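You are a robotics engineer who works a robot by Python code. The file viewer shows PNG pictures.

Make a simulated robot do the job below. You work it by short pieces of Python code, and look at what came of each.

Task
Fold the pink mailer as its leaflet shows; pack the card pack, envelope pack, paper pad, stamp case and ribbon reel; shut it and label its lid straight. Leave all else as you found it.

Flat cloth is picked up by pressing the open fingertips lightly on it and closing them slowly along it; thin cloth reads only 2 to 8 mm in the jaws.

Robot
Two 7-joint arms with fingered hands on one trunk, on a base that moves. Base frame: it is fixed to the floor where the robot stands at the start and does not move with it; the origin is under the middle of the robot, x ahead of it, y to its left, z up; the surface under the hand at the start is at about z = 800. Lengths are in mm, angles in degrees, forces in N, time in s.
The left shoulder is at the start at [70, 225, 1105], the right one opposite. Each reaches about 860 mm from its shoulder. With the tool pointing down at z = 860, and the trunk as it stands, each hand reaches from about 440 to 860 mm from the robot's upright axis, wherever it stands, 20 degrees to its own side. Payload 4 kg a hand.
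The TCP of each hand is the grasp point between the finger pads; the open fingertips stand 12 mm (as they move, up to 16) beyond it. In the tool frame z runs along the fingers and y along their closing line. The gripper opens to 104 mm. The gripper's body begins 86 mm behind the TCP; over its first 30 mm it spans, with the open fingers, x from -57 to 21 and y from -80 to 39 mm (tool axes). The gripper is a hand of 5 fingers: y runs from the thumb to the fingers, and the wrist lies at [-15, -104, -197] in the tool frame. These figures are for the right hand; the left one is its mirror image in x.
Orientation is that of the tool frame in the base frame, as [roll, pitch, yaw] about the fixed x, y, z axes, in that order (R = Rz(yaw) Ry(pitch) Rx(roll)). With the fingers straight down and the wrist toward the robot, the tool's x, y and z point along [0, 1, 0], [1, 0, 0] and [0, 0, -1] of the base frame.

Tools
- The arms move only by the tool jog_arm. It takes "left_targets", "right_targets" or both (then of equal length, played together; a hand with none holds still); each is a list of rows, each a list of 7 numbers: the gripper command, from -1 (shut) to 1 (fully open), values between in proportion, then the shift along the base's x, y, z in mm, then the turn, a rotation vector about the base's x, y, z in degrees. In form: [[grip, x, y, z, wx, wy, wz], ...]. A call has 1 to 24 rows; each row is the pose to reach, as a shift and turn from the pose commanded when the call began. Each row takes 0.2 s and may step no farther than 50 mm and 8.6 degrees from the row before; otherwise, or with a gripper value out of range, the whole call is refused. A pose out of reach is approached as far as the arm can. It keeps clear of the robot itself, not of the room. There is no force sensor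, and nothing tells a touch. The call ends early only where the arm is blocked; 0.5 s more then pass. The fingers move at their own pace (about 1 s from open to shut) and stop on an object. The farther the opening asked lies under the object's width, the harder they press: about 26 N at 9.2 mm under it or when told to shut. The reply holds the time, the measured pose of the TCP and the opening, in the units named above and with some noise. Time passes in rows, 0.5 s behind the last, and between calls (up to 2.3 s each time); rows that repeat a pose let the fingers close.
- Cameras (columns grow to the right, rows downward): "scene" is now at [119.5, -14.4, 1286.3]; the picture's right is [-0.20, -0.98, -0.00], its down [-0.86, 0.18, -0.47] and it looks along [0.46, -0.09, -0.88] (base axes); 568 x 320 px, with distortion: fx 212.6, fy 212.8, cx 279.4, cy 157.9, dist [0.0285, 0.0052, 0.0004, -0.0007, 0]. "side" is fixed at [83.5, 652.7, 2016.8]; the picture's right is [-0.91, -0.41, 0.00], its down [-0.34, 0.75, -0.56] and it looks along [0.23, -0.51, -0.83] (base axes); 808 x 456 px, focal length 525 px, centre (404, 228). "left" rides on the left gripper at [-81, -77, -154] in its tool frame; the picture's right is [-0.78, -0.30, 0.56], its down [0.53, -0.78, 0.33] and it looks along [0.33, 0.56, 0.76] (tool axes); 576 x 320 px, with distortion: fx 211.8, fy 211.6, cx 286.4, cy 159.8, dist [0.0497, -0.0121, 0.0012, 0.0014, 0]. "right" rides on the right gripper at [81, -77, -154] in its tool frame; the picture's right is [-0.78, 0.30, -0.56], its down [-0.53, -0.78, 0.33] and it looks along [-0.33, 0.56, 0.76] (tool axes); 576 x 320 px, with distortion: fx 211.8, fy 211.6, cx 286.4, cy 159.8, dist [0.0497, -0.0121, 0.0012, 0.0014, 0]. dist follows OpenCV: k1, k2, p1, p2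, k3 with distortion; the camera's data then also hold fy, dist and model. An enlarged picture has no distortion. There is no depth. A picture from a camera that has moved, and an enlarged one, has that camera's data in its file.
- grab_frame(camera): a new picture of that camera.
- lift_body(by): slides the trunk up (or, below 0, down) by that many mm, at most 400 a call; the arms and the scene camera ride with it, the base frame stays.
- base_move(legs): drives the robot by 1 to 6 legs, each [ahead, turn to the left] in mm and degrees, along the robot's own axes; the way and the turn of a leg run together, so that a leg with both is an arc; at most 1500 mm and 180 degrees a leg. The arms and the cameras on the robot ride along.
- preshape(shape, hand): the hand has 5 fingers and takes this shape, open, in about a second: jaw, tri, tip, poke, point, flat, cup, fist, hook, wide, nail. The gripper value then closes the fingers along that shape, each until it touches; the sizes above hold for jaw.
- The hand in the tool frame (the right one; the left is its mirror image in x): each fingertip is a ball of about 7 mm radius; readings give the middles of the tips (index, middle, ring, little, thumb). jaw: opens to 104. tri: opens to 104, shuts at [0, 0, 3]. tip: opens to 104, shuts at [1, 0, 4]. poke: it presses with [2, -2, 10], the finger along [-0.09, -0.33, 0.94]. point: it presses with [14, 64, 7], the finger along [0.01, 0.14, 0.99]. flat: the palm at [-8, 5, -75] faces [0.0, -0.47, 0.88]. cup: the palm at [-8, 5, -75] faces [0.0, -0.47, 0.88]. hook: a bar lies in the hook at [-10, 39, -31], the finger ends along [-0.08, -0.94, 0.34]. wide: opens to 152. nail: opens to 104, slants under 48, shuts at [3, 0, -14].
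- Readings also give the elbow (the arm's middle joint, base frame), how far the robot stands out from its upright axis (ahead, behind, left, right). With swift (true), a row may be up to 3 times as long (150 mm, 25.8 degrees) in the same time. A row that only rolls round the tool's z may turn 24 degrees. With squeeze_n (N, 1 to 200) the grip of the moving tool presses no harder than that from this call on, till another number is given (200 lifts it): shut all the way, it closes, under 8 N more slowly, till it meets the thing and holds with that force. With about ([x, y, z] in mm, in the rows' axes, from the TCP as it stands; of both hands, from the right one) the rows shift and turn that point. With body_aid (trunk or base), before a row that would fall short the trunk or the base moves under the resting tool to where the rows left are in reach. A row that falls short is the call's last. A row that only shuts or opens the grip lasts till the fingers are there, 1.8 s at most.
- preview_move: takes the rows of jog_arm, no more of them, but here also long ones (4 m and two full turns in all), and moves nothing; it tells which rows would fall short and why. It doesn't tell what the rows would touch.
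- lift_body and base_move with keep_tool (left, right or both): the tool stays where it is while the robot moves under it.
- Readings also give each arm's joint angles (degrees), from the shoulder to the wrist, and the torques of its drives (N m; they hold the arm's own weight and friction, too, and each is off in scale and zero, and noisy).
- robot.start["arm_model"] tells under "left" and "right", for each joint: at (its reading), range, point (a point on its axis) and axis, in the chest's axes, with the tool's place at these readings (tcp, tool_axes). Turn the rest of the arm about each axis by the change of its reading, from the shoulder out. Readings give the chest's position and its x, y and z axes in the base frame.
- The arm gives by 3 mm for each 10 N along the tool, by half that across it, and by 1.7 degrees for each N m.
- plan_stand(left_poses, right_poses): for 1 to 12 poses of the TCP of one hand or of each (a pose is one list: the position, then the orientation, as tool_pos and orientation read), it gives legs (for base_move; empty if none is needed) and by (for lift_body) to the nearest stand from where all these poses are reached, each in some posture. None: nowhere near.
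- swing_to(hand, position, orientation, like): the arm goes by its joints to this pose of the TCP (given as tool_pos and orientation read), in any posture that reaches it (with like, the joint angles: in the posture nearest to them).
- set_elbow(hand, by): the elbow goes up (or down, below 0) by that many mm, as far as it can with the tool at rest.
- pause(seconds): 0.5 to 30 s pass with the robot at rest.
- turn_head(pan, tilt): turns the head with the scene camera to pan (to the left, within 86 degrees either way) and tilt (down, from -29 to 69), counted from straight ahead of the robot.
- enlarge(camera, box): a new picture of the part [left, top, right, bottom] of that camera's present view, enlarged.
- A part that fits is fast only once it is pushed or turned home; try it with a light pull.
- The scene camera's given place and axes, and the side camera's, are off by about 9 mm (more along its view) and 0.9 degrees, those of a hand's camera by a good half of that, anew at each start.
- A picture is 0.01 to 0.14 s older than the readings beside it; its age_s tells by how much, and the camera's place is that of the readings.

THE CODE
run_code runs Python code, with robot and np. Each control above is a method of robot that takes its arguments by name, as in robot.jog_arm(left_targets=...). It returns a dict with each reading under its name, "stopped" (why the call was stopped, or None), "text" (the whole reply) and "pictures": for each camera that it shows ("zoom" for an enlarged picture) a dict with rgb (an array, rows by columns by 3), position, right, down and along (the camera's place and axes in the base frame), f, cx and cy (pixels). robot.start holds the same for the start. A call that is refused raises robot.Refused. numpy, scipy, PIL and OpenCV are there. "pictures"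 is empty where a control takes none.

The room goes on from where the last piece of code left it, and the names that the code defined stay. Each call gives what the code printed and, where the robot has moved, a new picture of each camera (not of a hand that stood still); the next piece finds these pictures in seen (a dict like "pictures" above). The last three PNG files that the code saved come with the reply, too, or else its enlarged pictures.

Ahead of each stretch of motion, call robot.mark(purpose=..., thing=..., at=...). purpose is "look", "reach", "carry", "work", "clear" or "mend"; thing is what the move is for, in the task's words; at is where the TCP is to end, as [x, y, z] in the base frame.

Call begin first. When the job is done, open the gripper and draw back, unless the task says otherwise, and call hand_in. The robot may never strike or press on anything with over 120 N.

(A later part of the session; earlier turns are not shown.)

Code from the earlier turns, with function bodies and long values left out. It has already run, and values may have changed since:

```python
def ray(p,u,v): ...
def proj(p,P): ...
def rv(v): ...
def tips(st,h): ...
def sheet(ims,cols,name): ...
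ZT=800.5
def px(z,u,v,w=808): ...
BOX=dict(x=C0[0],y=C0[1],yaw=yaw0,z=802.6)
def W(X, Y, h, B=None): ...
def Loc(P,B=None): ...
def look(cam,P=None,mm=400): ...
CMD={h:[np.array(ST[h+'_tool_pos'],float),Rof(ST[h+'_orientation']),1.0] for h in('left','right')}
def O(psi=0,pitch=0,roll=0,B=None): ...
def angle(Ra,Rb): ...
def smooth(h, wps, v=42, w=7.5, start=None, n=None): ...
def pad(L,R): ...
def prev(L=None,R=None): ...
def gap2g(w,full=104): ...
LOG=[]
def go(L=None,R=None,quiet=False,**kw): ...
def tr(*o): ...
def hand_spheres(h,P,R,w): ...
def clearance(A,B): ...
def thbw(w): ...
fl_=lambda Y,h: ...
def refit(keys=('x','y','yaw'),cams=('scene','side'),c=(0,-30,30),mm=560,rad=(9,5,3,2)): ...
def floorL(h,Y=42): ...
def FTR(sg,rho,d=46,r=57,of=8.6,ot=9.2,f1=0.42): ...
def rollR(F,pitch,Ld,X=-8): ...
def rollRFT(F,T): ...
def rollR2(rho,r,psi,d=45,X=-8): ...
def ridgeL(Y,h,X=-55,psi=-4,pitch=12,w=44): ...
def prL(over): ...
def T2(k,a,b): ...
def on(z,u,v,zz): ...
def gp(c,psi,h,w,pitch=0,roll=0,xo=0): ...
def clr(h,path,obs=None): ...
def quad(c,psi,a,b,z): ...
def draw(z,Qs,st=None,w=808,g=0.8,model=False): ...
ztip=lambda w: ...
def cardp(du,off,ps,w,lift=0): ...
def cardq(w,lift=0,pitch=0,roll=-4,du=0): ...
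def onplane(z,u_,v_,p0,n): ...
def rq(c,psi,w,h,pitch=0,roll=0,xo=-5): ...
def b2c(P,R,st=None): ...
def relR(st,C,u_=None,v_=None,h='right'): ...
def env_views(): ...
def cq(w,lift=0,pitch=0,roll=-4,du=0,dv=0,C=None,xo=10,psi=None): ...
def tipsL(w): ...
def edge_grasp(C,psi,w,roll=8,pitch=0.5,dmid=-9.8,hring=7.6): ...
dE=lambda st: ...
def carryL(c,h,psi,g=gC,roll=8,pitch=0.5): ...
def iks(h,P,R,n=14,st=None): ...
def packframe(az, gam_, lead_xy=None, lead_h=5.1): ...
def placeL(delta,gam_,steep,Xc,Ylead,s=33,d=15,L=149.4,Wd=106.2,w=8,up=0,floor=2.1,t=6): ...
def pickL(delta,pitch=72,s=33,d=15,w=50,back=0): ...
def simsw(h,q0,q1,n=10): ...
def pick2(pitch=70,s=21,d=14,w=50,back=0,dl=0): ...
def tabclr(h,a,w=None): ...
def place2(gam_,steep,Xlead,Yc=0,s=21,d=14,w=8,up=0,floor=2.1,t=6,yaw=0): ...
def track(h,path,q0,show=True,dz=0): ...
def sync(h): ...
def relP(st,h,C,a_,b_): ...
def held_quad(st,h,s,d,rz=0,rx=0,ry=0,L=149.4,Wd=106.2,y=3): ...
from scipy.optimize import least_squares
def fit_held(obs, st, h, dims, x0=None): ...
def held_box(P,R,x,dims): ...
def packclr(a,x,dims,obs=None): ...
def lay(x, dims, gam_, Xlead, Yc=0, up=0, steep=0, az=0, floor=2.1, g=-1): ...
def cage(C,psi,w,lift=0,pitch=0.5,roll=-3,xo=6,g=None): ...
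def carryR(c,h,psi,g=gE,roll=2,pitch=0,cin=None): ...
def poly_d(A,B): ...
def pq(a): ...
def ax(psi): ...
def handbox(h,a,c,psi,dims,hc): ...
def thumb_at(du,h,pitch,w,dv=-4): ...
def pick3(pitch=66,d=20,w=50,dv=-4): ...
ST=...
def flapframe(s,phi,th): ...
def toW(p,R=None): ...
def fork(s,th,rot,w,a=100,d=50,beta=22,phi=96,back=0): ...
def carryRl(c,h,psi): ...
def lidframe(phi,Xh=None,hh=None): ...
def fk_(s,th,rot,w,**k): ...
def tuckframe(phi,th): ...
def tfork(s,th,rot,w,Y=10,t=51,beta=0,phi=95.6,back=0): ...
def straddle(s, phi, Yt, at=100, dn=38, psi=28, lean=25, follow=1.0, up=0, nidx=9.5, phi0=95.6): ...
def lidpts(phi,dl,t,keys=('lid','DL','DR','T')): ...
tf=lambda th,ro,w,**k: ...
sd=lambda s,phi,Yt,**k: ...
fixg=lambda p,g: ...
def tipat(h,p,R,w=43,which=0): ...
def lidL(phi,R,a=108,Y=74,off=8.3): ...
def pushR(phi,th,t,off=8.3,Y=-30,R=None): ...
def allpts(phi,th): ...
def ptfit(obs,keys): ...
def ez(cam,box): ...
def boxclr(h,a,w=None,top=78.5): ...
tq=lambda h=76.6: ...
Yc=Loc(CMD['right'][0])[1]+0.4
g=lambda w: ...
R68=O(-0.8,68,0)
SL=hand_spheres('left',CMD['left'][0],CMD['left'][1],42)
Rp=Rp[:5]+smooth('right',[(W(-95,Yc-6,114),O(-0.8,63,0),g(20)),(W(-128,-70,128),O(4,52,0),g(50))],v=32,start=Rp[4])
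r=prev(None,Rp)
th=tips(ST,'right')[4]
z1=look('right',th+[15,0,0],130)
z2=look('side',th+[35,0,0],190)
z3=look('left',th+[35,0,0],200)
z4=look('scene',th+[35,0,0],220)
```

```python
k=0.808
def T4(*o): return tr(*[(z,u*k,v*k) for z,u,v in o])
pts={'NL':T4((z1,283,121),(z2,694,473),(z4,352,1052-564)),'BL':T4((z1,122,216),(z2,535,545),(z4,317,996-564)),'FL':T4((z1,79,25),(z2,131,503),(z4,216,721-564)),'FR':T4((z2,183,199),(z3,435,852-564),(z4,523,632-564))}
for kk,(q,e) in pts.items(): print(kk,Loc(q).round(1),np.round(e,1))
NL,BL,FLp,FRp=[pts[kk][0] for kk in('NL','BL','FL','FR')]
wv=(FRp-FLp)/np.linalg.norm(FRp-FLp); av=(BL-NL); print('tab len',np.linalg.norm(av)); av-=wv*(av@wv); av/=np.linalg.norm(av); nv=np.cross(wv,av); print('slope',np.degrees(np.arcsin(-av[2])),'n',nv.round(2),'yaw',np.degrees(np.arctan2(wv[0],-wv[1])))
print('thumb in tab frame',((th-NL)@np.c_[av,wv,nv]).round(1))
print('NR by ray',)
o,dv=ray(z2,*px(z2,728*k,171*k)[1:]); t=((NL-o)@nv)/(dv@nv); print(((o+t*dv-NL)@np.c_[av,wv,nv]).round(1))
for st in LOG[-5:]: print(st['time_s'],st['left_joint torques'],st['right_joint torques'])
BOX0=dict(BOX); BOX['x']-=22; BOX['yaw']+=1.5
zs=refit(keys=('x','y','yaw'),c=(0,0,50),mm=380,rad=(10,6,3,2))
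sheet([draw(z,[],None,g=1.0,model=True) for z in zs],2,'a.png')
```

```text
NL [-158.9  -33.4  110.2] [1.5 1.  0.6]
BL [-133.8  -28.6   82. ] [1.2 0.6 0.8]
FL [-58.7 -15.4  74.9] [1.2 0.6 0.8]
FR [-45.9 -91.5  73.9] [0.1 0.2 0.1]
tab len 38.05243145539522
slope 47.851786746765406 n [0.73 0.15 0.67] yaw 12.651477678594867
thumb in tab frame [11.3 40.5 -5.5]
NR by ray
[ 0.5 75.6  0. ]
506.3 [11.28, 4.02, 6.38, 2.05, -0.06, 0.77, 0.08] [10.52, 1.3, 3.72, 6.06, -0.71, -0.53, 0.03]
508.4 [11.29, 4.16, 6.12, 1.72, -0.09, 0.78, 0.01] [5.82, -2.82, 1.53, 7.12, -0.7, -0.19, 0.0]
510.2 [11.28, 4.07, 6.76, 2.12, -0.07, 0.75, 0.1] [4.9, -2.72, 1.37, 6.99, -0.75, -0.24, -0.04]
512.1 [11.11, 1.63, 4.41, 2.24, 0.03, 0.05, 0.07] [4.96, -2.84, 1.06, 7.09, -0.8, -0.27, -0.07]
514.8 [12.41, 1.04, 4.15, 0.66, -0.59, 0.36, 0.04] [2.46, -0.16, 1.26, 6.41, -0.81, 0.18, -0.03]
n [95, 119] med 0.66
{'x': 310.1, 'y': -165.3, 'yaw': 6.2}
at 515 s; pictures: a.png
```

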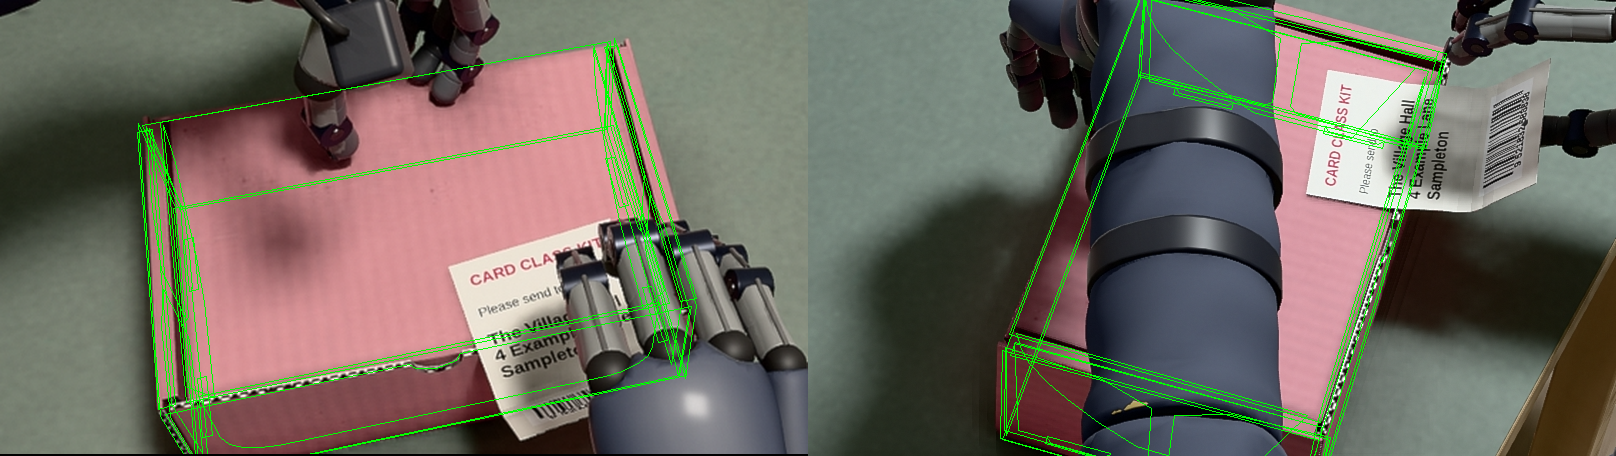

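```python
def thumbat(p,R,w): return (W(*p)-R@thbw(w),R,gap2g(w,152))
BOX['y']-=1.0
print('thumb now',Loc(tips(ST,'right')[4]).round(1),'left index',Loc(tips(ST,'left')[0]).round(1))
P,R,gl=CMD['left']
Rw=O(-59,-4,1)
L=[(P+[0,0,5],R,gl),(P+[0,0,14],R,gl)]; L+=smooth('left',[(P+[-2,14,34],R,gl),tipat('left',(8,68,122),Rw)],v=26,start=L[-1])
t0=Loc(tips(ST,'right')[4])
wps=[thumbat(t0+[3,2,22],O(0,58,0),42),thumbat((-100,-55,152),O(-3,68,0),30),thumbat((-55,-32,163),O(-5.5,73,0),22),thumbat((-28,-21,160),O(-5.5,74,0),20)]
Rp=smooth('right',wps,v=20,w=5)
L2,R2=pad(L,Rp)
print(len(L),len(Rp),[boxclr('right',a)[0] for a in Rp],[boxclr('left',a)[0] for a in L])
print([float(clearance(hand_spheres('left',a[0],a[1],43),hand_spheres('right',b[0],b[1],(b[2]+1)*76))[0]) for a,b in zip(L2,R2)])
o=track('right',Rp,ST['right_joint angles']); o=track('left',L,ST['left_joint angles'])
r=prev(L,Rp)
```

```text
thumb now [-124.7  -64.2   97.6] left index [ 58.9 -26.9  85.4]
7 8 [50.1, 57.5, 65.5, 70.1, 71.0, 68.9, 68.1, 65.0] [0.4, 9.4, 29.3, 31.9, 33.9, 35.2, 36.0]
[78.8, 78.5, 87.2, 87.8, 87.9, 84.4, 75.4, 62.9]
[ 209 -240  942] [-11  28 -61 127 -85 -52  83] 0.0 17
[ 210 -239  955] [-10  27 -62 126 -91 -54  87] 0.0 18
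[ 217 -235  969] [ -8  26 -63 124 -96 -55  89] 0.0 20
[ 226 -230  976] [ -6  24 -64 122 -99 -57  91] 0.0 22
[ 239 -220  980] [  -4   21  -65  119 -100  -58   91] 0.0 25
[ 256 -208  982] [  -1   18  -65  115 -101  -59   92] 0.0 29
[ 271 -199  982] [   2   16  -66  111 -101  -60   93] 0.0 33
[ 287 -190  978] [   5   14  -66  108 -100  -60   94] 0.0 36
[ 359 -159  895] [ 56  35 -69 103  54 -69  17] 0.0 41
[ 359 -159  904] [ 57  35 -69 104  55 -69  17] 0.0 40
[ 357 -146  924] [ 59  38 -69 106  58 -71  17] 0.0 38
[ 351 -130  926] [ 58  42 -68 110  58 -69  17] 0.0 34
[ 339 -113  928] [ 56  46 -68 114  59 -67  17] 0.0 30
[321 -93 928] [ 54  52 -67 119  58 -64  17] 0.0 25
[299 -72 929] [ 52  58 -67 124  58 -61  17] 0.0 20
every row is in reach
left fingertips at the last pose, as now bent (base frame): [[312.0, -100.0, 922.0], [325.0, -89.0, 922.0], [338.0, -80.0, 926.0], [353.0, -74.0, 938.0], [282.0, -50.0, 927.0]]
right fingertips at the last pose, as now bent (base frame): [[298.0, -185.0, 1008.0], [298.0, -202.0, 1009.0], [295.0, -218.0, 1009.0], [284.0, -234.0, 1015.0], [279.0, -191.0, 945.0]]
at 515 s; pictures: scene, side
```

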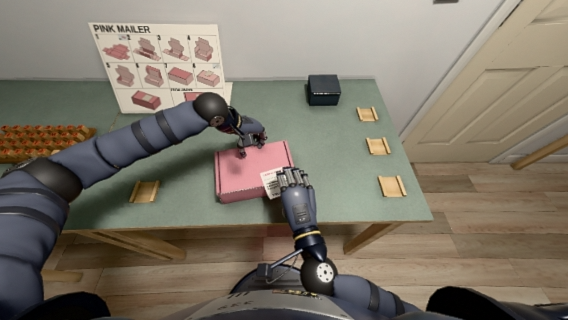

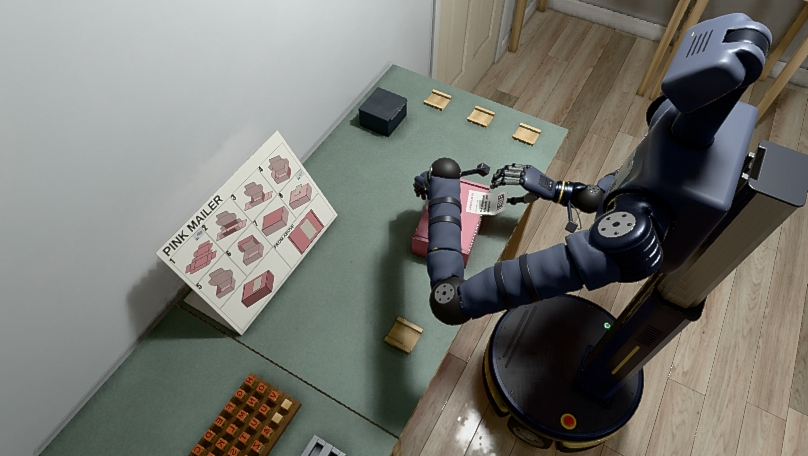

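```python
robot.mark(purpose='mend',thing='label',at=[float(v) for v in Rp[-1][0]])
go(None,Rp[:4])
th=tips(ST,'right')[4]
zs=[look(c,th+[40,0,-30],260) for c in ('scene','side','right','left')]
sheet([draw(z,[],ST,g=0.9) for z in zs],2,'a.png')
```

```text
left loc [49.6 -0.9 92.4] err [ 0.6 -2.7  2.4] dang 0.6 gap 42.7 wide q [55, 35, -69, 104, 54, -68, 17] elb [-80. 362. 283.]
   index [ 59.5 -27.7  84.3] middle [ 73.4 -17.8  83.8] thumb [34.3 22.9 93.7]
right loc [-94.  -55.6 176.5] err [-3.1 -1.6  0.9] dang 0.2 gap 32.7 wide q [-8, 23, -62, 122, -100, -56, 92] elb [-503. -305.  131.]
   index [-84.8 -49.4 192.4] middle [-83.3 -67.8 198.5] thumb [-98.4 -54.5 163.9]
t 516.1 chest [-157.0, -180.0, 1238.8] stopped None
at 518 s; pictures: scene, right, side, a.png
```

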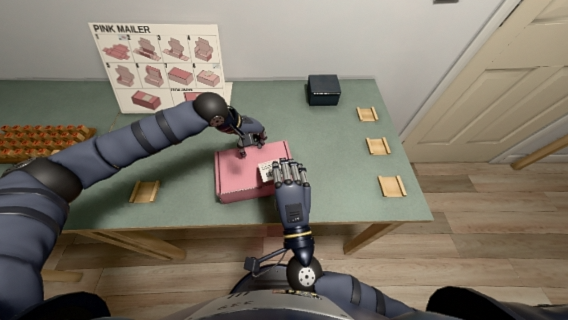

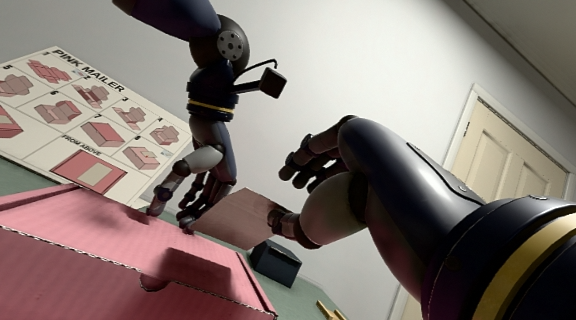

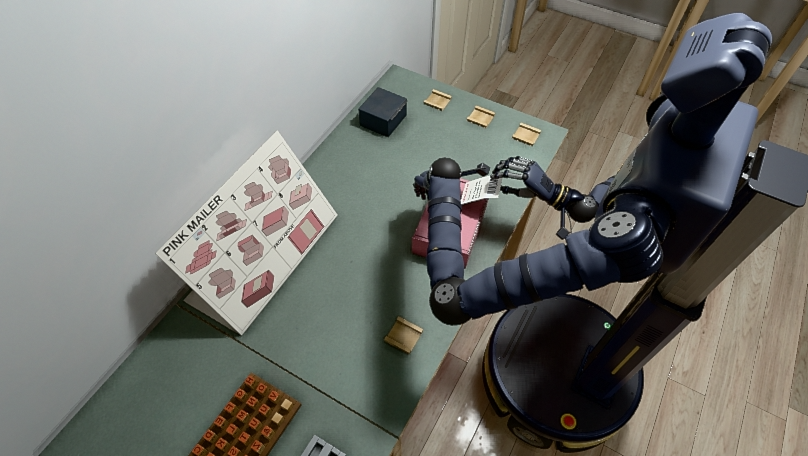

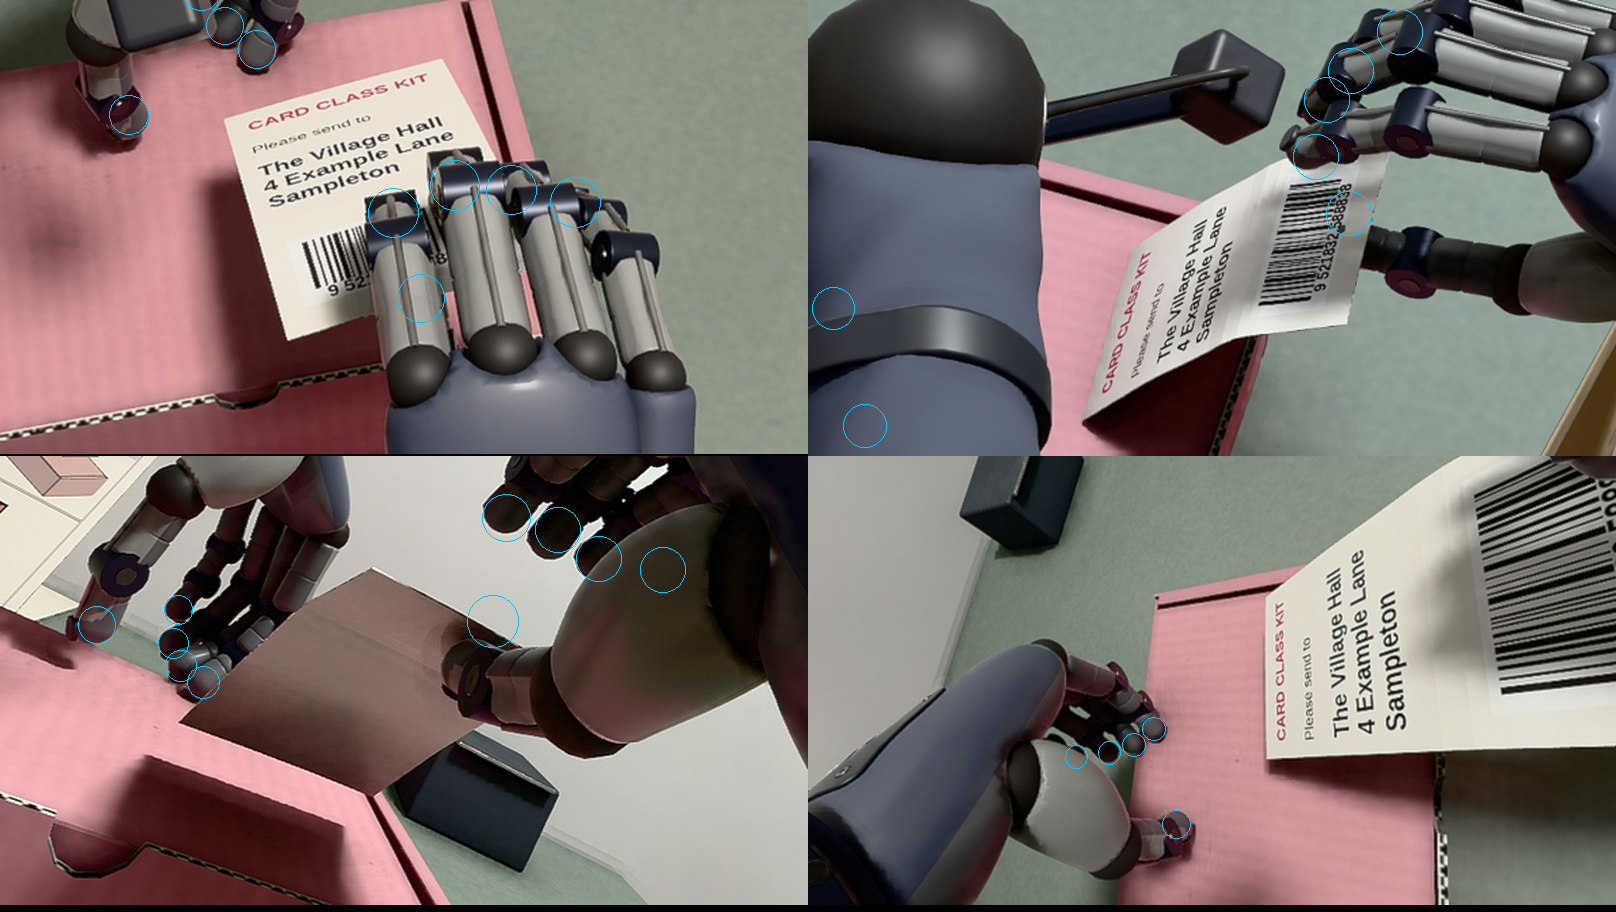

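```python
gr=CMD['right'][2]; wr=(gr+1)*76; print(wr)
wps=[thumbat((-55,-32,163),O(-5.5,73,0),wr),thumbat((-26,-21,158),O(-5.5,74,0),wr)]
Rp=smooth('right',wps,v=14,w=5)
L2,R2=pad(L,Rp)
print(len(L),len(Rp),[float(clearance(hand_spheres('left',a[0],a[1],43),hand_spheres('right',b[0],b[1],wr))[0]) for a,b in zip(L2,R2)])
r=prev(L,Rp)
if not any('short' in k for k in r):
    robot.mark(purpose='mend',thing='label',at=[float(v) for v in Rp[-1][0]])
    go(L,Rp)
    zb=refit(keys=('x','y','yaw'),c=(0,0,50),mm=380,rad=(5,3,2))
    zs=[look(c,W(15,-20,105),260) for c in ('scene','side','right','left')]
    sheet([draw(z,[tq()],ST,g=1.0) for z in zs],2,'a.png')
    rim=np.array([W(76.5,117.5,78),W(76.5,-117.5,78),W(-76.5,-117.5,78),W(-76.5,117.5,78)])
    sheet([draw(z,[tq(),rim],None,g=1.0) for z in zb],2,'c.png')
    print(ST['right_fingertips'])
```

```text
29.073283015984206
7 6 [41.3, 35.8, 48.8, 54.4, 58.0, 49.1, 62.3]
every row is in reach
left fingertips at the last pose, as now bent (base frame): [[312.0, -100.0, 921.0], [325.0, -89.0, 922.0], [338.0, -80.0, 926.0], [353.0, -74.0, 938.0], [282.0, -50.0, 927.0]]
right fingertips at the last pose, as now bent (base frame): [[299.0, -185.0, 1000.0], [299.0, -202.0, 1001.0], [295.0, -218.0, 1002.0], [285.0, -233.0, 1007.0], [286.0, -191.0, 959.0]]
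left loc [ -0.8  93.1 126.7] err [ 0.6 -1.8 -1.4] dang 0.1 gap 43.7 wide q [49, 57, -63, 125, 58, -63, 17] elb [-142.  470.  312.]
   index [  9.2  65.7 120.8] middle [ 23.2  75.4 120.3] thumb [-15.8 117.1 125.8]
right loc [-23.9 -20.7 180.2] err [-1.2  0.9 -0.1] dang 0.2 gap 29.0 wide q [1, 12, -62, 108, -103, -56, 95] elb [-440. -254.  110.]
   index [-14.5 -15.3 199.2] middle [-14.7 -32.8 200.6] thumb [-27.4 -20.6 157.6]
t 520.6 chest [-154.0, -180.3, 1237.2] stopped None
n [111, 134] med 0.43
{'x': 310.0, 'y': -166.2, 'yaw': 4.9}
[[6.2, 20.7, 3.3], [-11.2, 22.4, 4.3], [-27.1, 22.2, -0.2], [-42.0, 23.9, -12.0], [-0.2, -22.7, 2.8]]
at 521 s; pictures: scene, right, left, side, a.png, c.png
```

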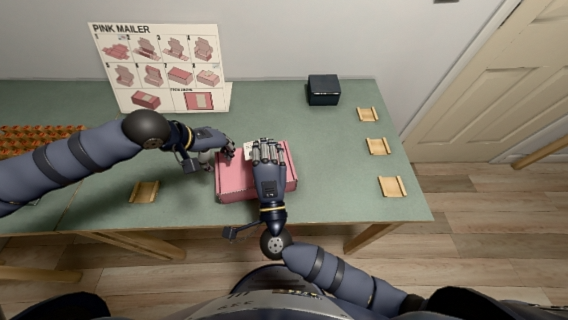

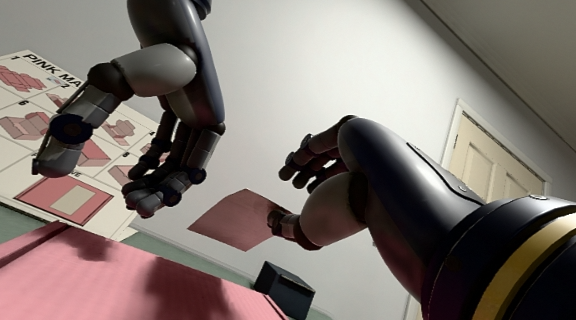

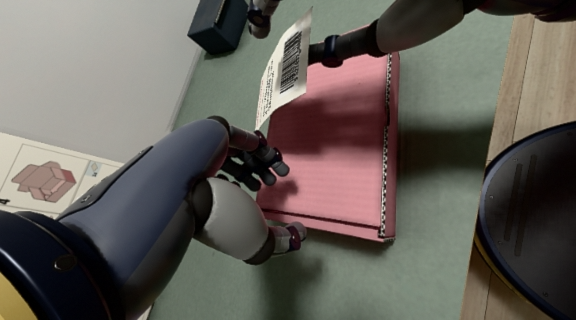

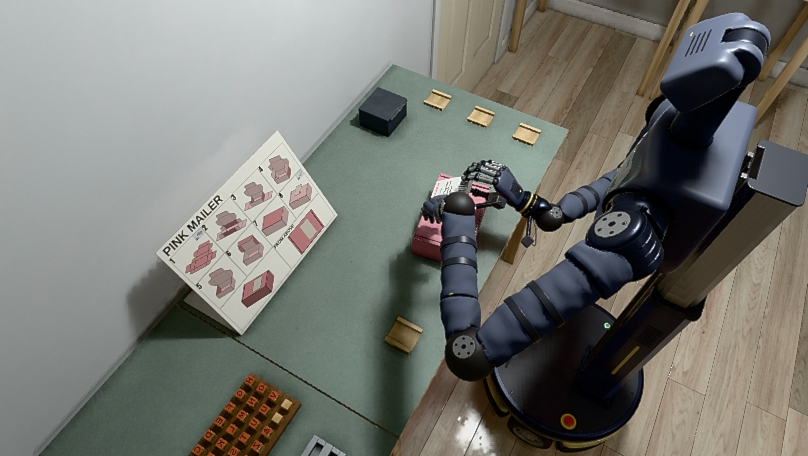

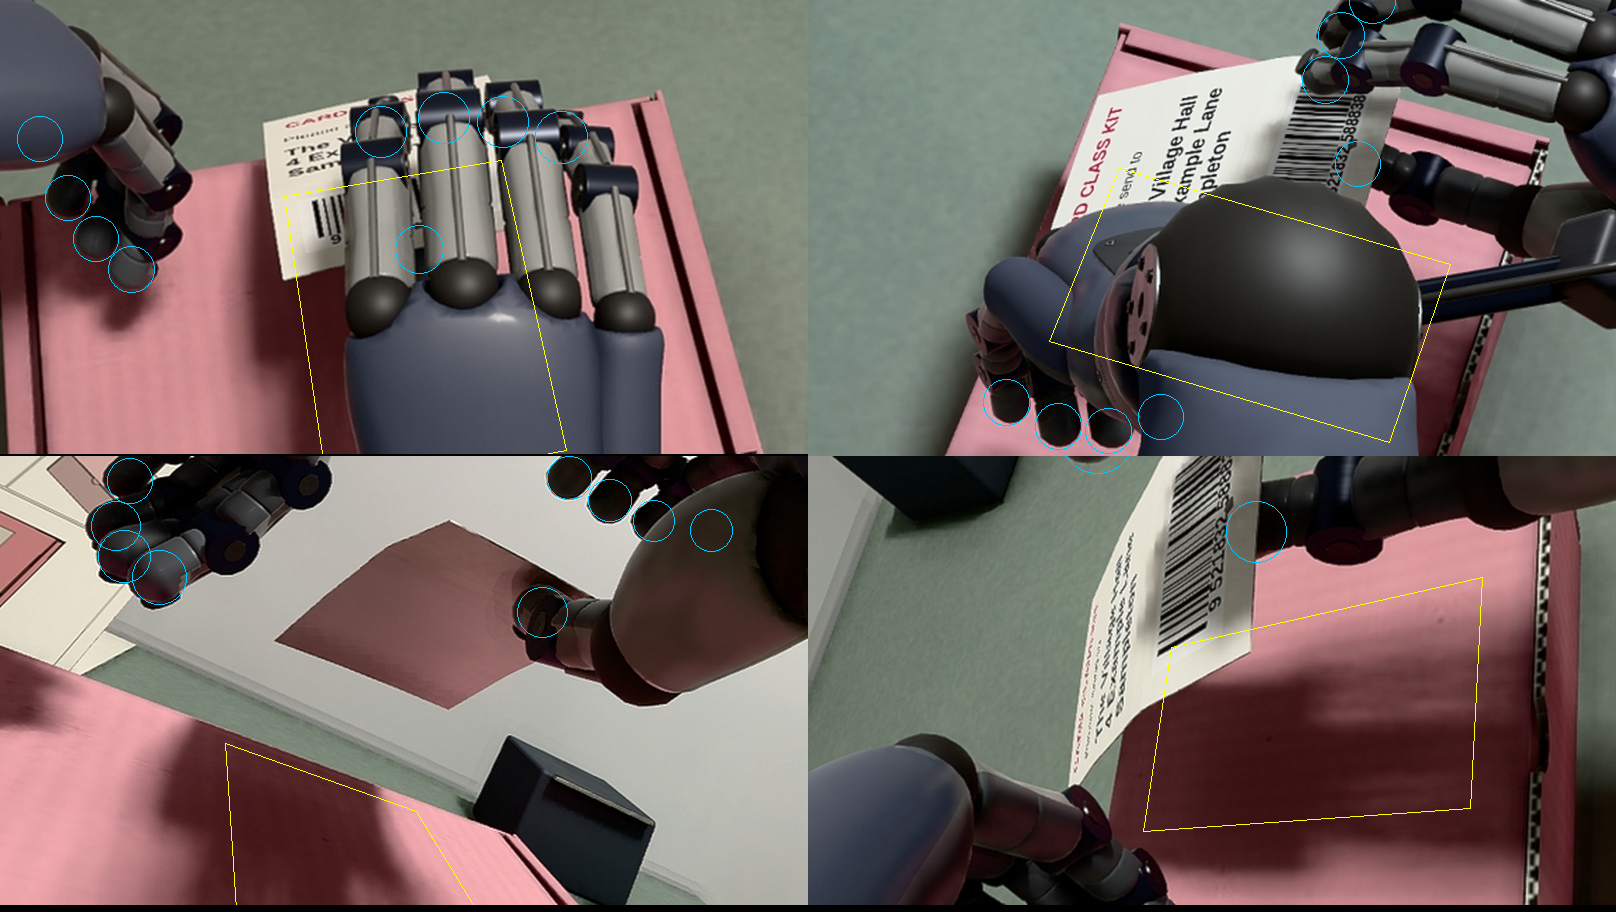

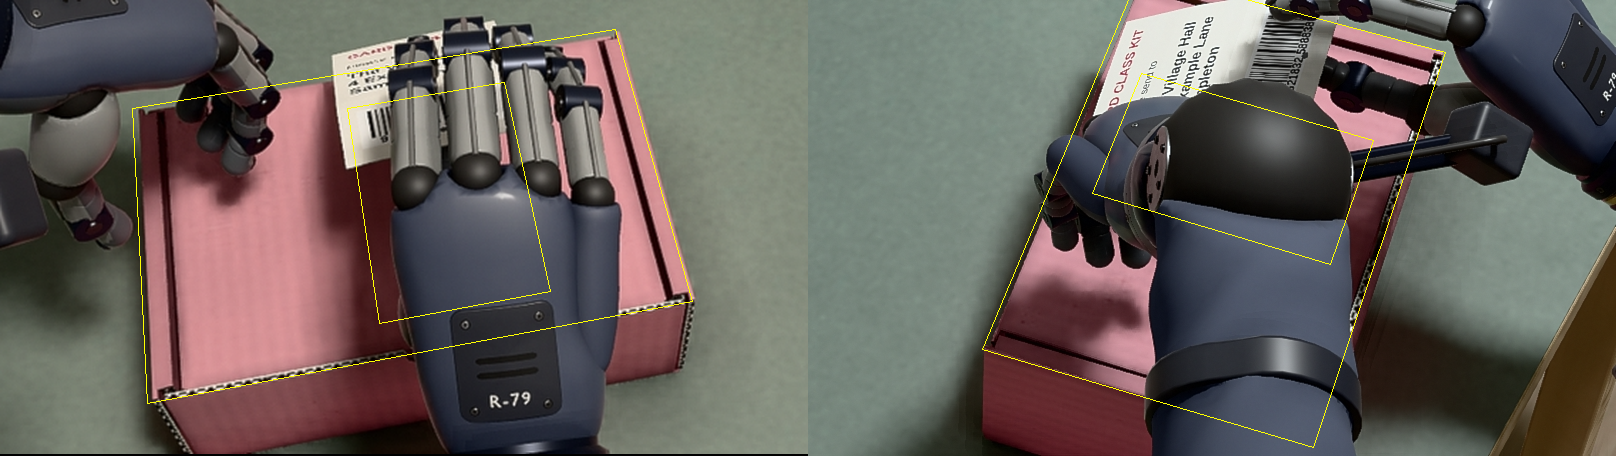

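```python
s,d,rc,lc=zs
th=tips(ST,'right')[4]
pts={'FL':tr((s,264,123),(rc,274,184),(lc,259,334)),'FR':tr((s,488,75),(d,288,95),(rc,449,253)),'NL':tr((s,283,280),(rc,449,64),(lc,442,197)),'BL':tr((rc,386,93),(lc,328,262))}
for kk,(q,e) in pts.items(): print(kk,Loc(q).round(1),np.round(e,1))
print('thumb',Loc(th).round(1))
for z,uv in ((s,[(185,170),(630,100)]),(d,[(312,42),(141,452)])):
    print([Loc(on(z,u,v,ZT+76.8)).round(1) for u,v in uv])
print('corner',[Loc(on(s,661,91,ZT+78)).round(1),Loc(on(d,312,24,ZT+78)).round(1)])
sb,db=zb
print('front wall',[Loc(on(sb,u,v,ZT+76.5)).round(1) for u,v in ((170,396),(400,352),(680,300))], 'corners',[Loc(on(sb,u,v,ZT+78)).round(1) for u,v in ((152,402),(693,300),(617,31),(139,114))])
z1=look('left',th+[3,0,3],60); z2=look('right',th,70); z3=look('side',th,90)
sheet([draw(z,[],ST,g=0.55,w=808) for z in (z1,z2,z3)],2,'a.png')
```

```text
FL [ 62.9  18.9 111.7] [0.7 2.6 3.3]
FR [ 67.  -56.  112.7] [0.3 0.5 0.7]
NL [-34.8  18.1 166. ] [0.3 1.  0.9]
BL [  3.5  19.2 153.6] [0.2 0.2]
thumb [-26.9 -21.3 157.6]
[array([74.9, 50.4, 76.8]), array([  73.9, -107.3,   76.8])]
[array([  73.5, -110.7,   76.8]), array([73.8, 70.7, 76.8])]
corner [array([  74.8, -118.8,   78. ]), array([  75.7, -117.4,   78. ])]
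front wall [array([-74.4, 108.4,  76.5]), array([-73.8,  11. ,  76.5]), array([ -73.7, -112.6,   76.5])] corners [array([-76.3, 115.5,  78. ]), array([ -75.6, -117.9,   78. ]), array([  75.6, -118. ,   78. ]), array([ 72.5, 114.8,  78. ])]
at 521 s; pictures: a.png
```

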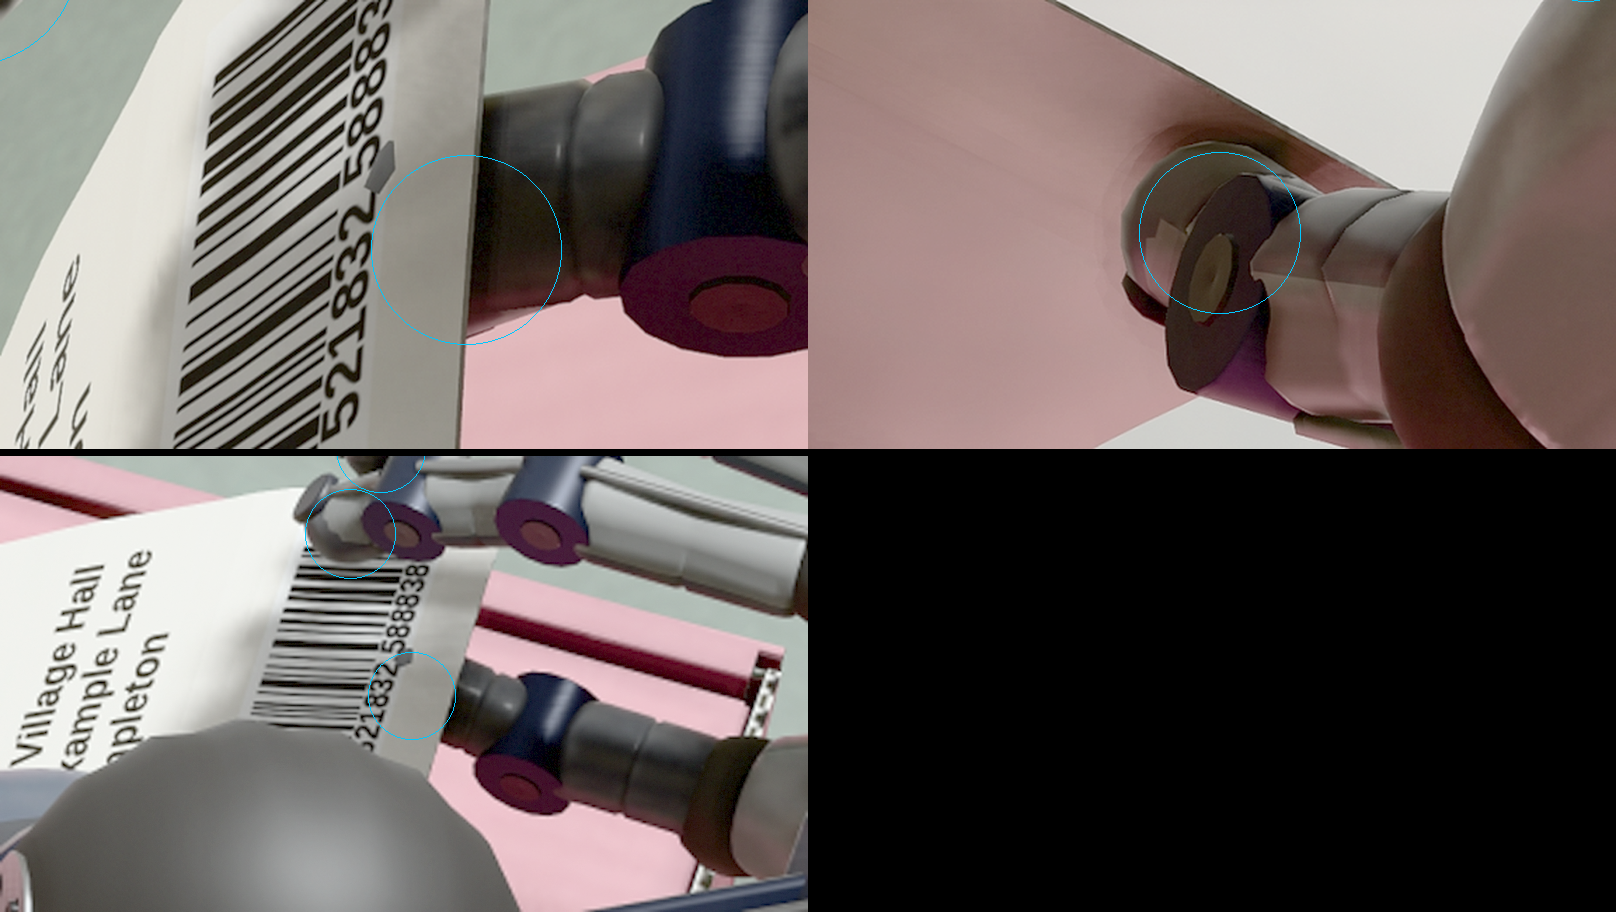

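```python
SEG=38.1; LW=76.2
def labpts(x):
    # x: near-edge middle (box frame), yaw, slope, roll, two bends
    A=rv([0,0,x[3]])@rv([0,x[4],0])@rv([x[5],0,0]); p=np.array(x[:3],float); out={}
    for nm,b in (('N',None),('B',0),('C',x[6]),('F',x[7])):
        if b is not None:
            A=A@rv([0,b,0]); p=p+A[:,0]*SEG
        out[nm+'L']=W(*(p+A[:,1]*LW/2)); out[nm+'R']=W(*(p-A[:,1]*LW/2))
    return out
def labfit(obs,x0):
    def res(x):
        Q=labpts(x); out=[]
        for z,u_,v_,kk,wt in obs:
            q=Q[kk]; sc=808/z['rgb'].shape[1]; uv=(proj(z,q)+.5)*sc-.5
            out+=list(wt*(np.ravel(uv)-[u_,v_])*((q-z['position'])@z['along'])/(z['f']*sc))
        return np.array(out+[(x[6]-x0[6])/30,(x[7]-x0[7])/30])
    s_=least_squares(res,np.array(x0,float),loss='soft_l1'); print('fit',s_.x.round(1),'res',res(s_.x).round(1).tolist()); return s_.x
def labpoly(x): Q=labpts(x); return np.array([Q[k_] for k_ in('NL','BL','CL','FL','FR','CR','BR','NR')])
obs=[(s,264,123,'FL',1),(s,488,75,'FR',1),(s,283,280,'NL',1),(d,288,95,'FR',1),(rc,274,184,'FL',1),(rc,449,253,'FR',1),(rc,449,64,'NL',1),(rc,386,93,'BL',.5),(lc,442,197,'NL',.5),(lc,328,262,'BL',.3),(lc,259,334,'FL',.3)]
xl=labfit(obs,[-35,-20,166,0,18,0,15,0])
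print({k_:Loc(v).round(1).tolist() for k_,v in labpts(xl).items()})
sheet([draw(z,[labpoly(xl)],None,g=1.0) for z in zs],2,'a.png')
```

```text
fit [-33.1 -19.7 166.9   1.5  17.9  -2.1  16.7   0.7] res [-0.5, -0.1, -0.3, 0.0, -0.4, -0.2, -0.2, 0.4, 0.7, 0.4, 0.7, 0.0, 0.5, 0.4, 0.1, -0.1, -0.0, 0.7, 0.4, -0.1, 0.1, 1.5, 0.1, 0.0]
{'NL': [-34.5, 18.4, 165.6], 'NR': [-31.7, -57.7, 168.2], 'BL': [1.7, 19.3, 153.9], 'BR': [4.5, -56.8, 156.5], 'CL': [33.0, 19.7, 132.2], 'CR': [35.9, -56.4, 134.8], 'FL': [64.1, 20.1, 110.2], 'FR': [66.9, -56.0, 112.8]}
at 521 s; pictures: a.png
```

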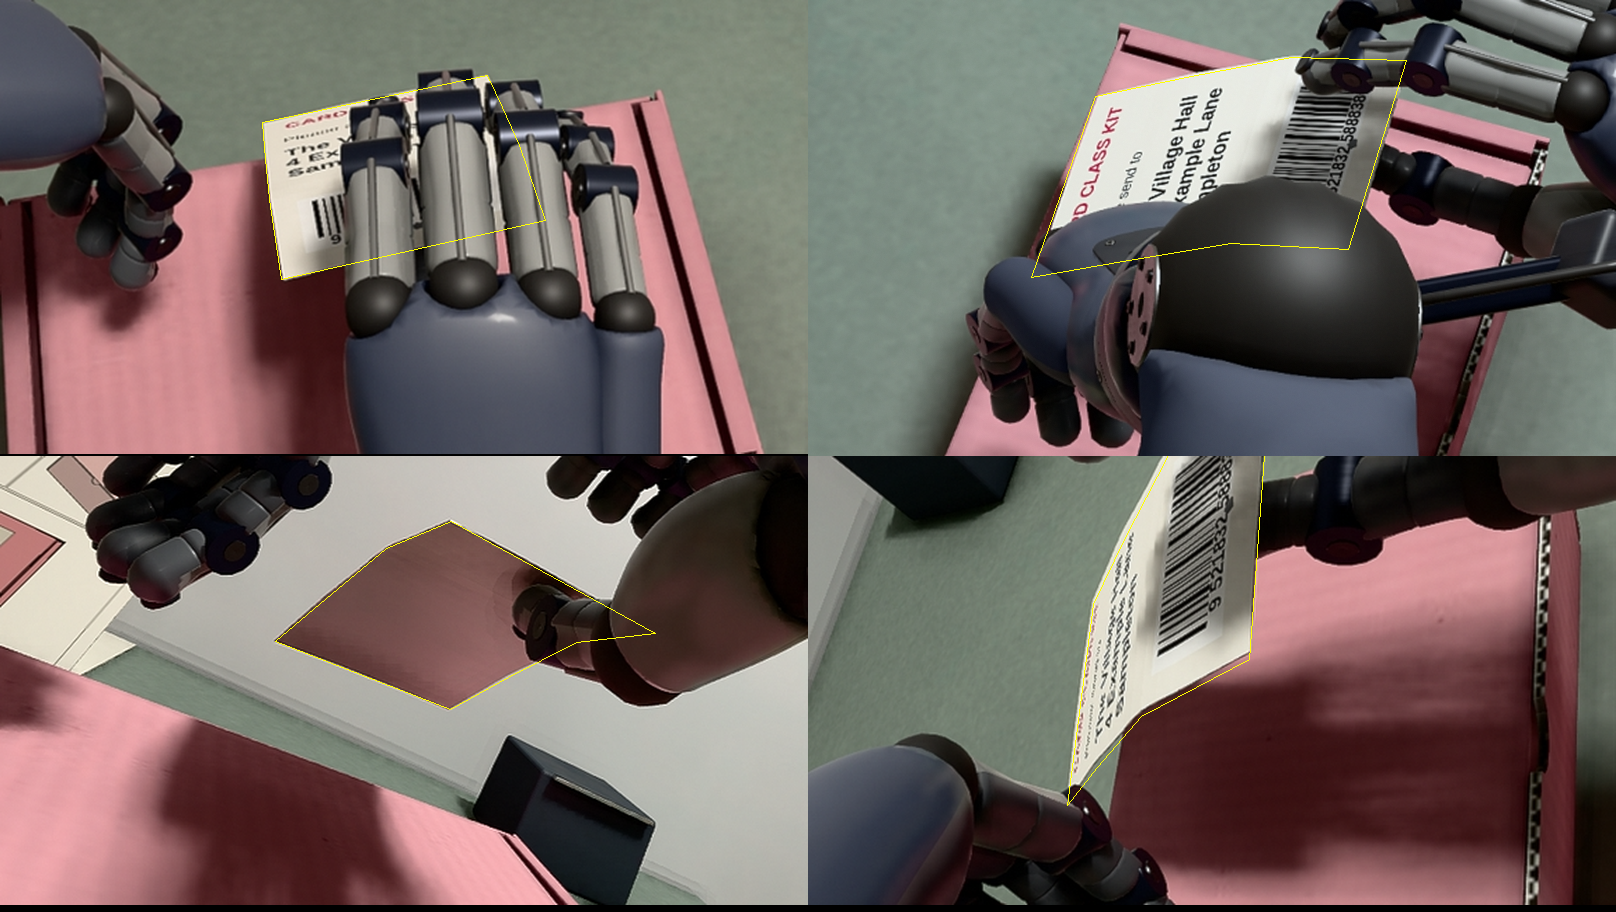

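```python
Pc,Rc,gr=CMD['right']; tt=np.array([-0.2,-22.7,2.8]); e=th-(Pc+Rc@tt); print('err',e.round(1))
Ab=rv([0,0,BOX['yaw']]); Rfix=Ab@rv([0,0,-2.1])@rv([2.0,0,0])@Ab.T@Rc
def thp(X,Y,h,dp): 
    R=Ab@rv([0,dp,0])@Ab.T@Rfix; return (W(X,Y,h)-np.r_[e[:2]*0.5,0]-R@tt,R,gr)
Yt=-22.8
Rp=[thp(*a) for a in [(-32,-22.2,143,0),(-35,Yt,129,0),(-35.4,Yt,123,0),(-40,Yt,115,2),(-44.2,Yt,105,6),(-45.8,Yt,98,9),(-46,Yt,95.5,10)]]
print([boxclr('right',a) for a in Rp],angle(Rc,Rp[0][1]))
r=prev(None,Rp)
if not any('short' in k for k in r) and min(boxclr('right',a)[0] for a in Rp)>-1:
    robot.mark(purpose='mend',thing='label',at=[float(v) for v in Rp[-1][0]])
    go(None,Rp)
    tq=lambda h=76.6: np.array([W(57.2,16.8,h),W(57.2,-59.4,h),W(-57.2,-59.4,h-2.5),W(-57.2,16.8,h-2.5)])
    zs=[look(c,W(5,-20,85),240) for c in ('scene','side','right','left')]
    sheet([draw(z,[tq()],None,g=1.0) for z in zs],2,'a.png')
```

```text
err [-1.3  0.7 -0.1]
[(49.6, 34), (35.6, 34), (29.6, 34), (22.4, 34), (14.1, 34), (8.4, 34), (6.3, 34)] 2.8999227909159297
every row is in reach
right fingertips at the last pose, as now bent (base frame): [[286.0, -189.0, 935.0], [286.0, -206.0, 936.0], [282.0, -222.0, 937.0], [272.0, -236.0, 944.0], [266.0, -194.0, 896.0]]
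left loc [ -3.2  93.1 126.7] err [ 0.2 -1.7 -1.4] dang 0.1 gap 43.7 wide q [48, 57, -63, 125, 58, -63, 17] elb [-153.  467.  312.]
   index [  7.3  65.9 120.8] middle [ 21.2  75.9 120.3] thumb [-18.7 116.7 125.8]
right loc [-38.2 -25.  116.4] err [-0.2 -0.8 -0.7] dang 0.3 gap 28.9 wide q [-4, 11, -61, 106, -98, -57, 94] elb [-459. -252.  111.]
   index [-25.5 -20.4 133.6] middle [-25.8 -37.9 134.4] thumb [-46.2 -25.9  94.6]
t 523.1 chest [-154.3, -180.2, 1237.2] stopped None
at 523 s; pictures: scene, right, side, a.png
```

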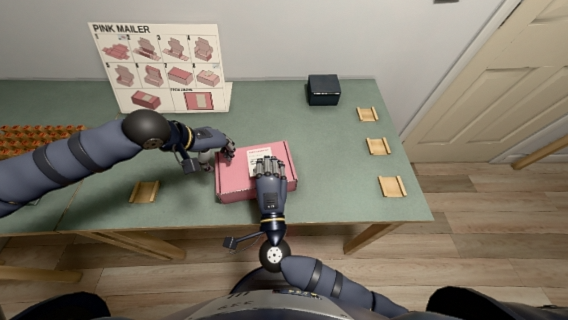

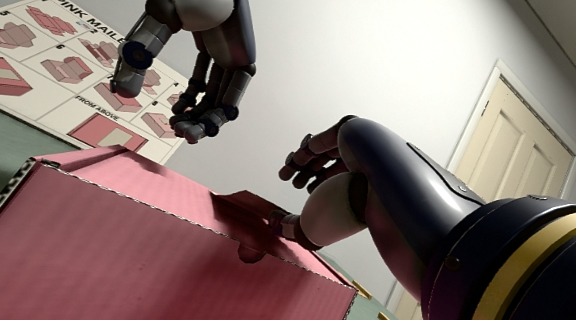

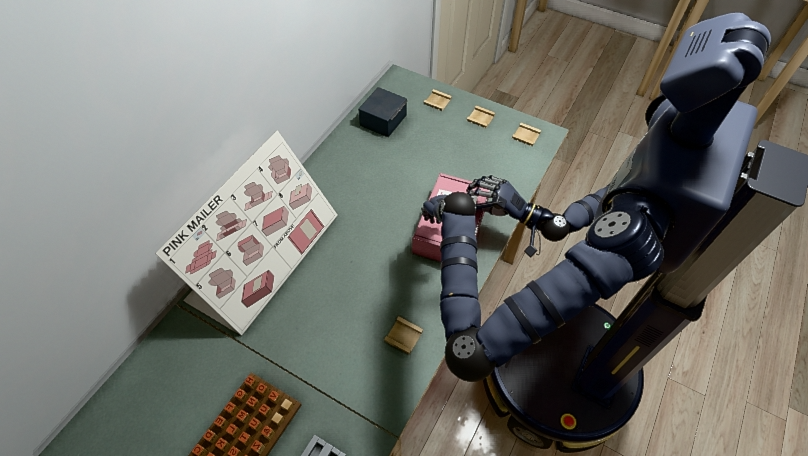

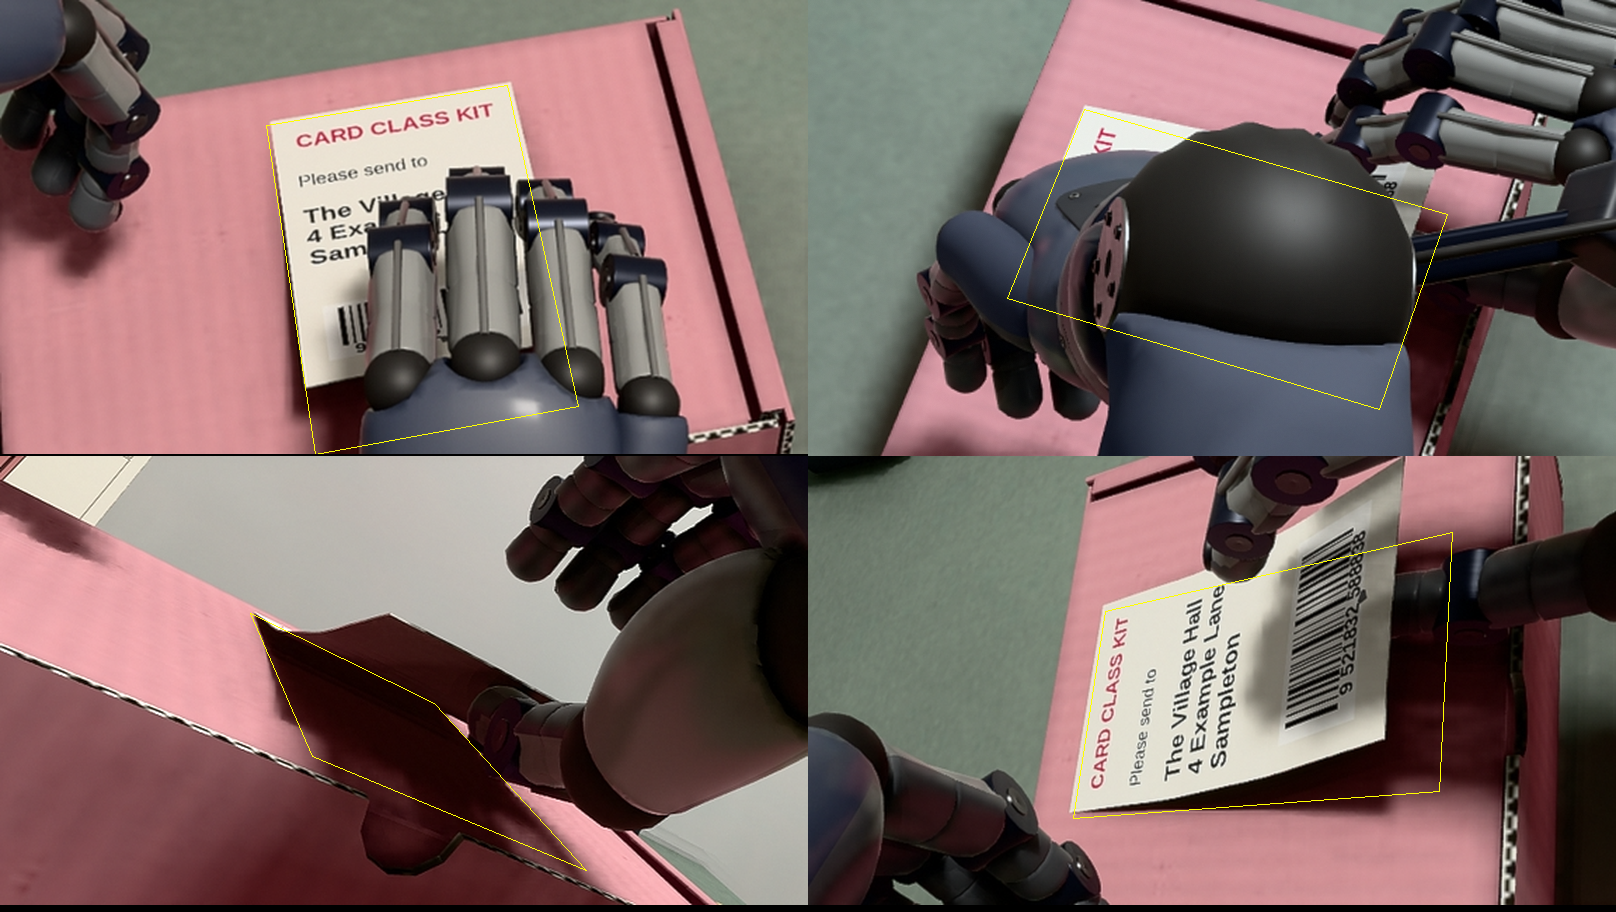

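```python
Rl=O(-60,-13,1)
a1=tipat('left',(18,30,120),O(-60,-8,1)); a2=tipat('left',(28,-18,104),Rl)
L=smooth('left',[a1,a2,tipat('left',(28,-24,91),Rl)],v=25)+[tipat('left',(28,-24,h),Rl) for h in (86,83,80,77,74.5)]
SR=hand_spheres('right',CMD['right'][0],CMD['right'][1],29)
print(clr('left',L,SR)); o=track('left',L,ST['left_joint angles'],show=False); print(o[-1])
r=prev(L)
if not any('short' in k for k in r) and min(clr('left',L,SR))>5:
    robot.mark(purpose='work',thing='label',at=[float(v) for v in L[-4][0]])
    go(L)
    zs=[look(c,W(5,-20,85),240) for c in ('scene','side','right','left')]
    sheet([draw(z,[tq()],None,g=1.0) for z in zs],2,'a.png')
    print(ST['left_fingertips'],ST['left_joint torques'],ST['right_fingertips'])
```

```text
[57.0, 45.2, 39.0, 40.5, 35.8, 33.5, 32.2, 31.1, 30.2, 29.5]
(array([ 58.73,  35.04, -75.47, 106.01,  56.01, -70.15,  19.04]), np.float64(1.4746796405117687e-13), 37.993134710971816)
every row is in reach
left fingertips at the last pose, as now bent (base frame): [[341.0, -190.0, 874.0], [355.0, -179.0, 874.0], [369.0, -172.0, 878.0], [385.0, -167.0, 890.0], [314.0, -140.0, 888.0]]
left loc [21.6 -2.8 93.2] err [ 1.8 -4.7  8.4] dang 1.6 gap 40.9 wide q [56, 34, -70, 106, 55, -72, 17] elb [-85. 357. 281.]
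   index [ 28.1 -25.9  84.2] middle [ 43.9 -19.9  85.4] thumb [ 7.1 21.4 96. ]
right loc [-40.2 -25.6 117.5] err [-2.2 -1.4  0.4] dang 0.2 gap 30.9 wide q [-4, 11, -61, 106, -98, -57, 94] elb [-459. -252.  111.]
   index [-27.6 -21.1 134.8] middle [-27.9 -38.5 135.6] thumb [-47.7 -24.   97.1]
t 525.6 chest [-156.1, -180.8, 1238.1] stopped None
[[-6.0, 24.6, 4.1], [10.7, 27.0, 2.7], [26.9, 29.4, 0.1], [43.0, 32.5, -11.8], [-0.5, -28.2, 2.8]] [5.86, 3.17, -0.76, 0.03, 0.16, -0.97, -0.03] [[6.2, 20.7, 3.3], [-11.2, 22.4, 4.3], [-27.1, 22.2, -0.2], [-42.0, 23.9, -12.0], [0.4, -21.7, 2.1]]
at 526 s; pictures: scene, left, side, a.png
```

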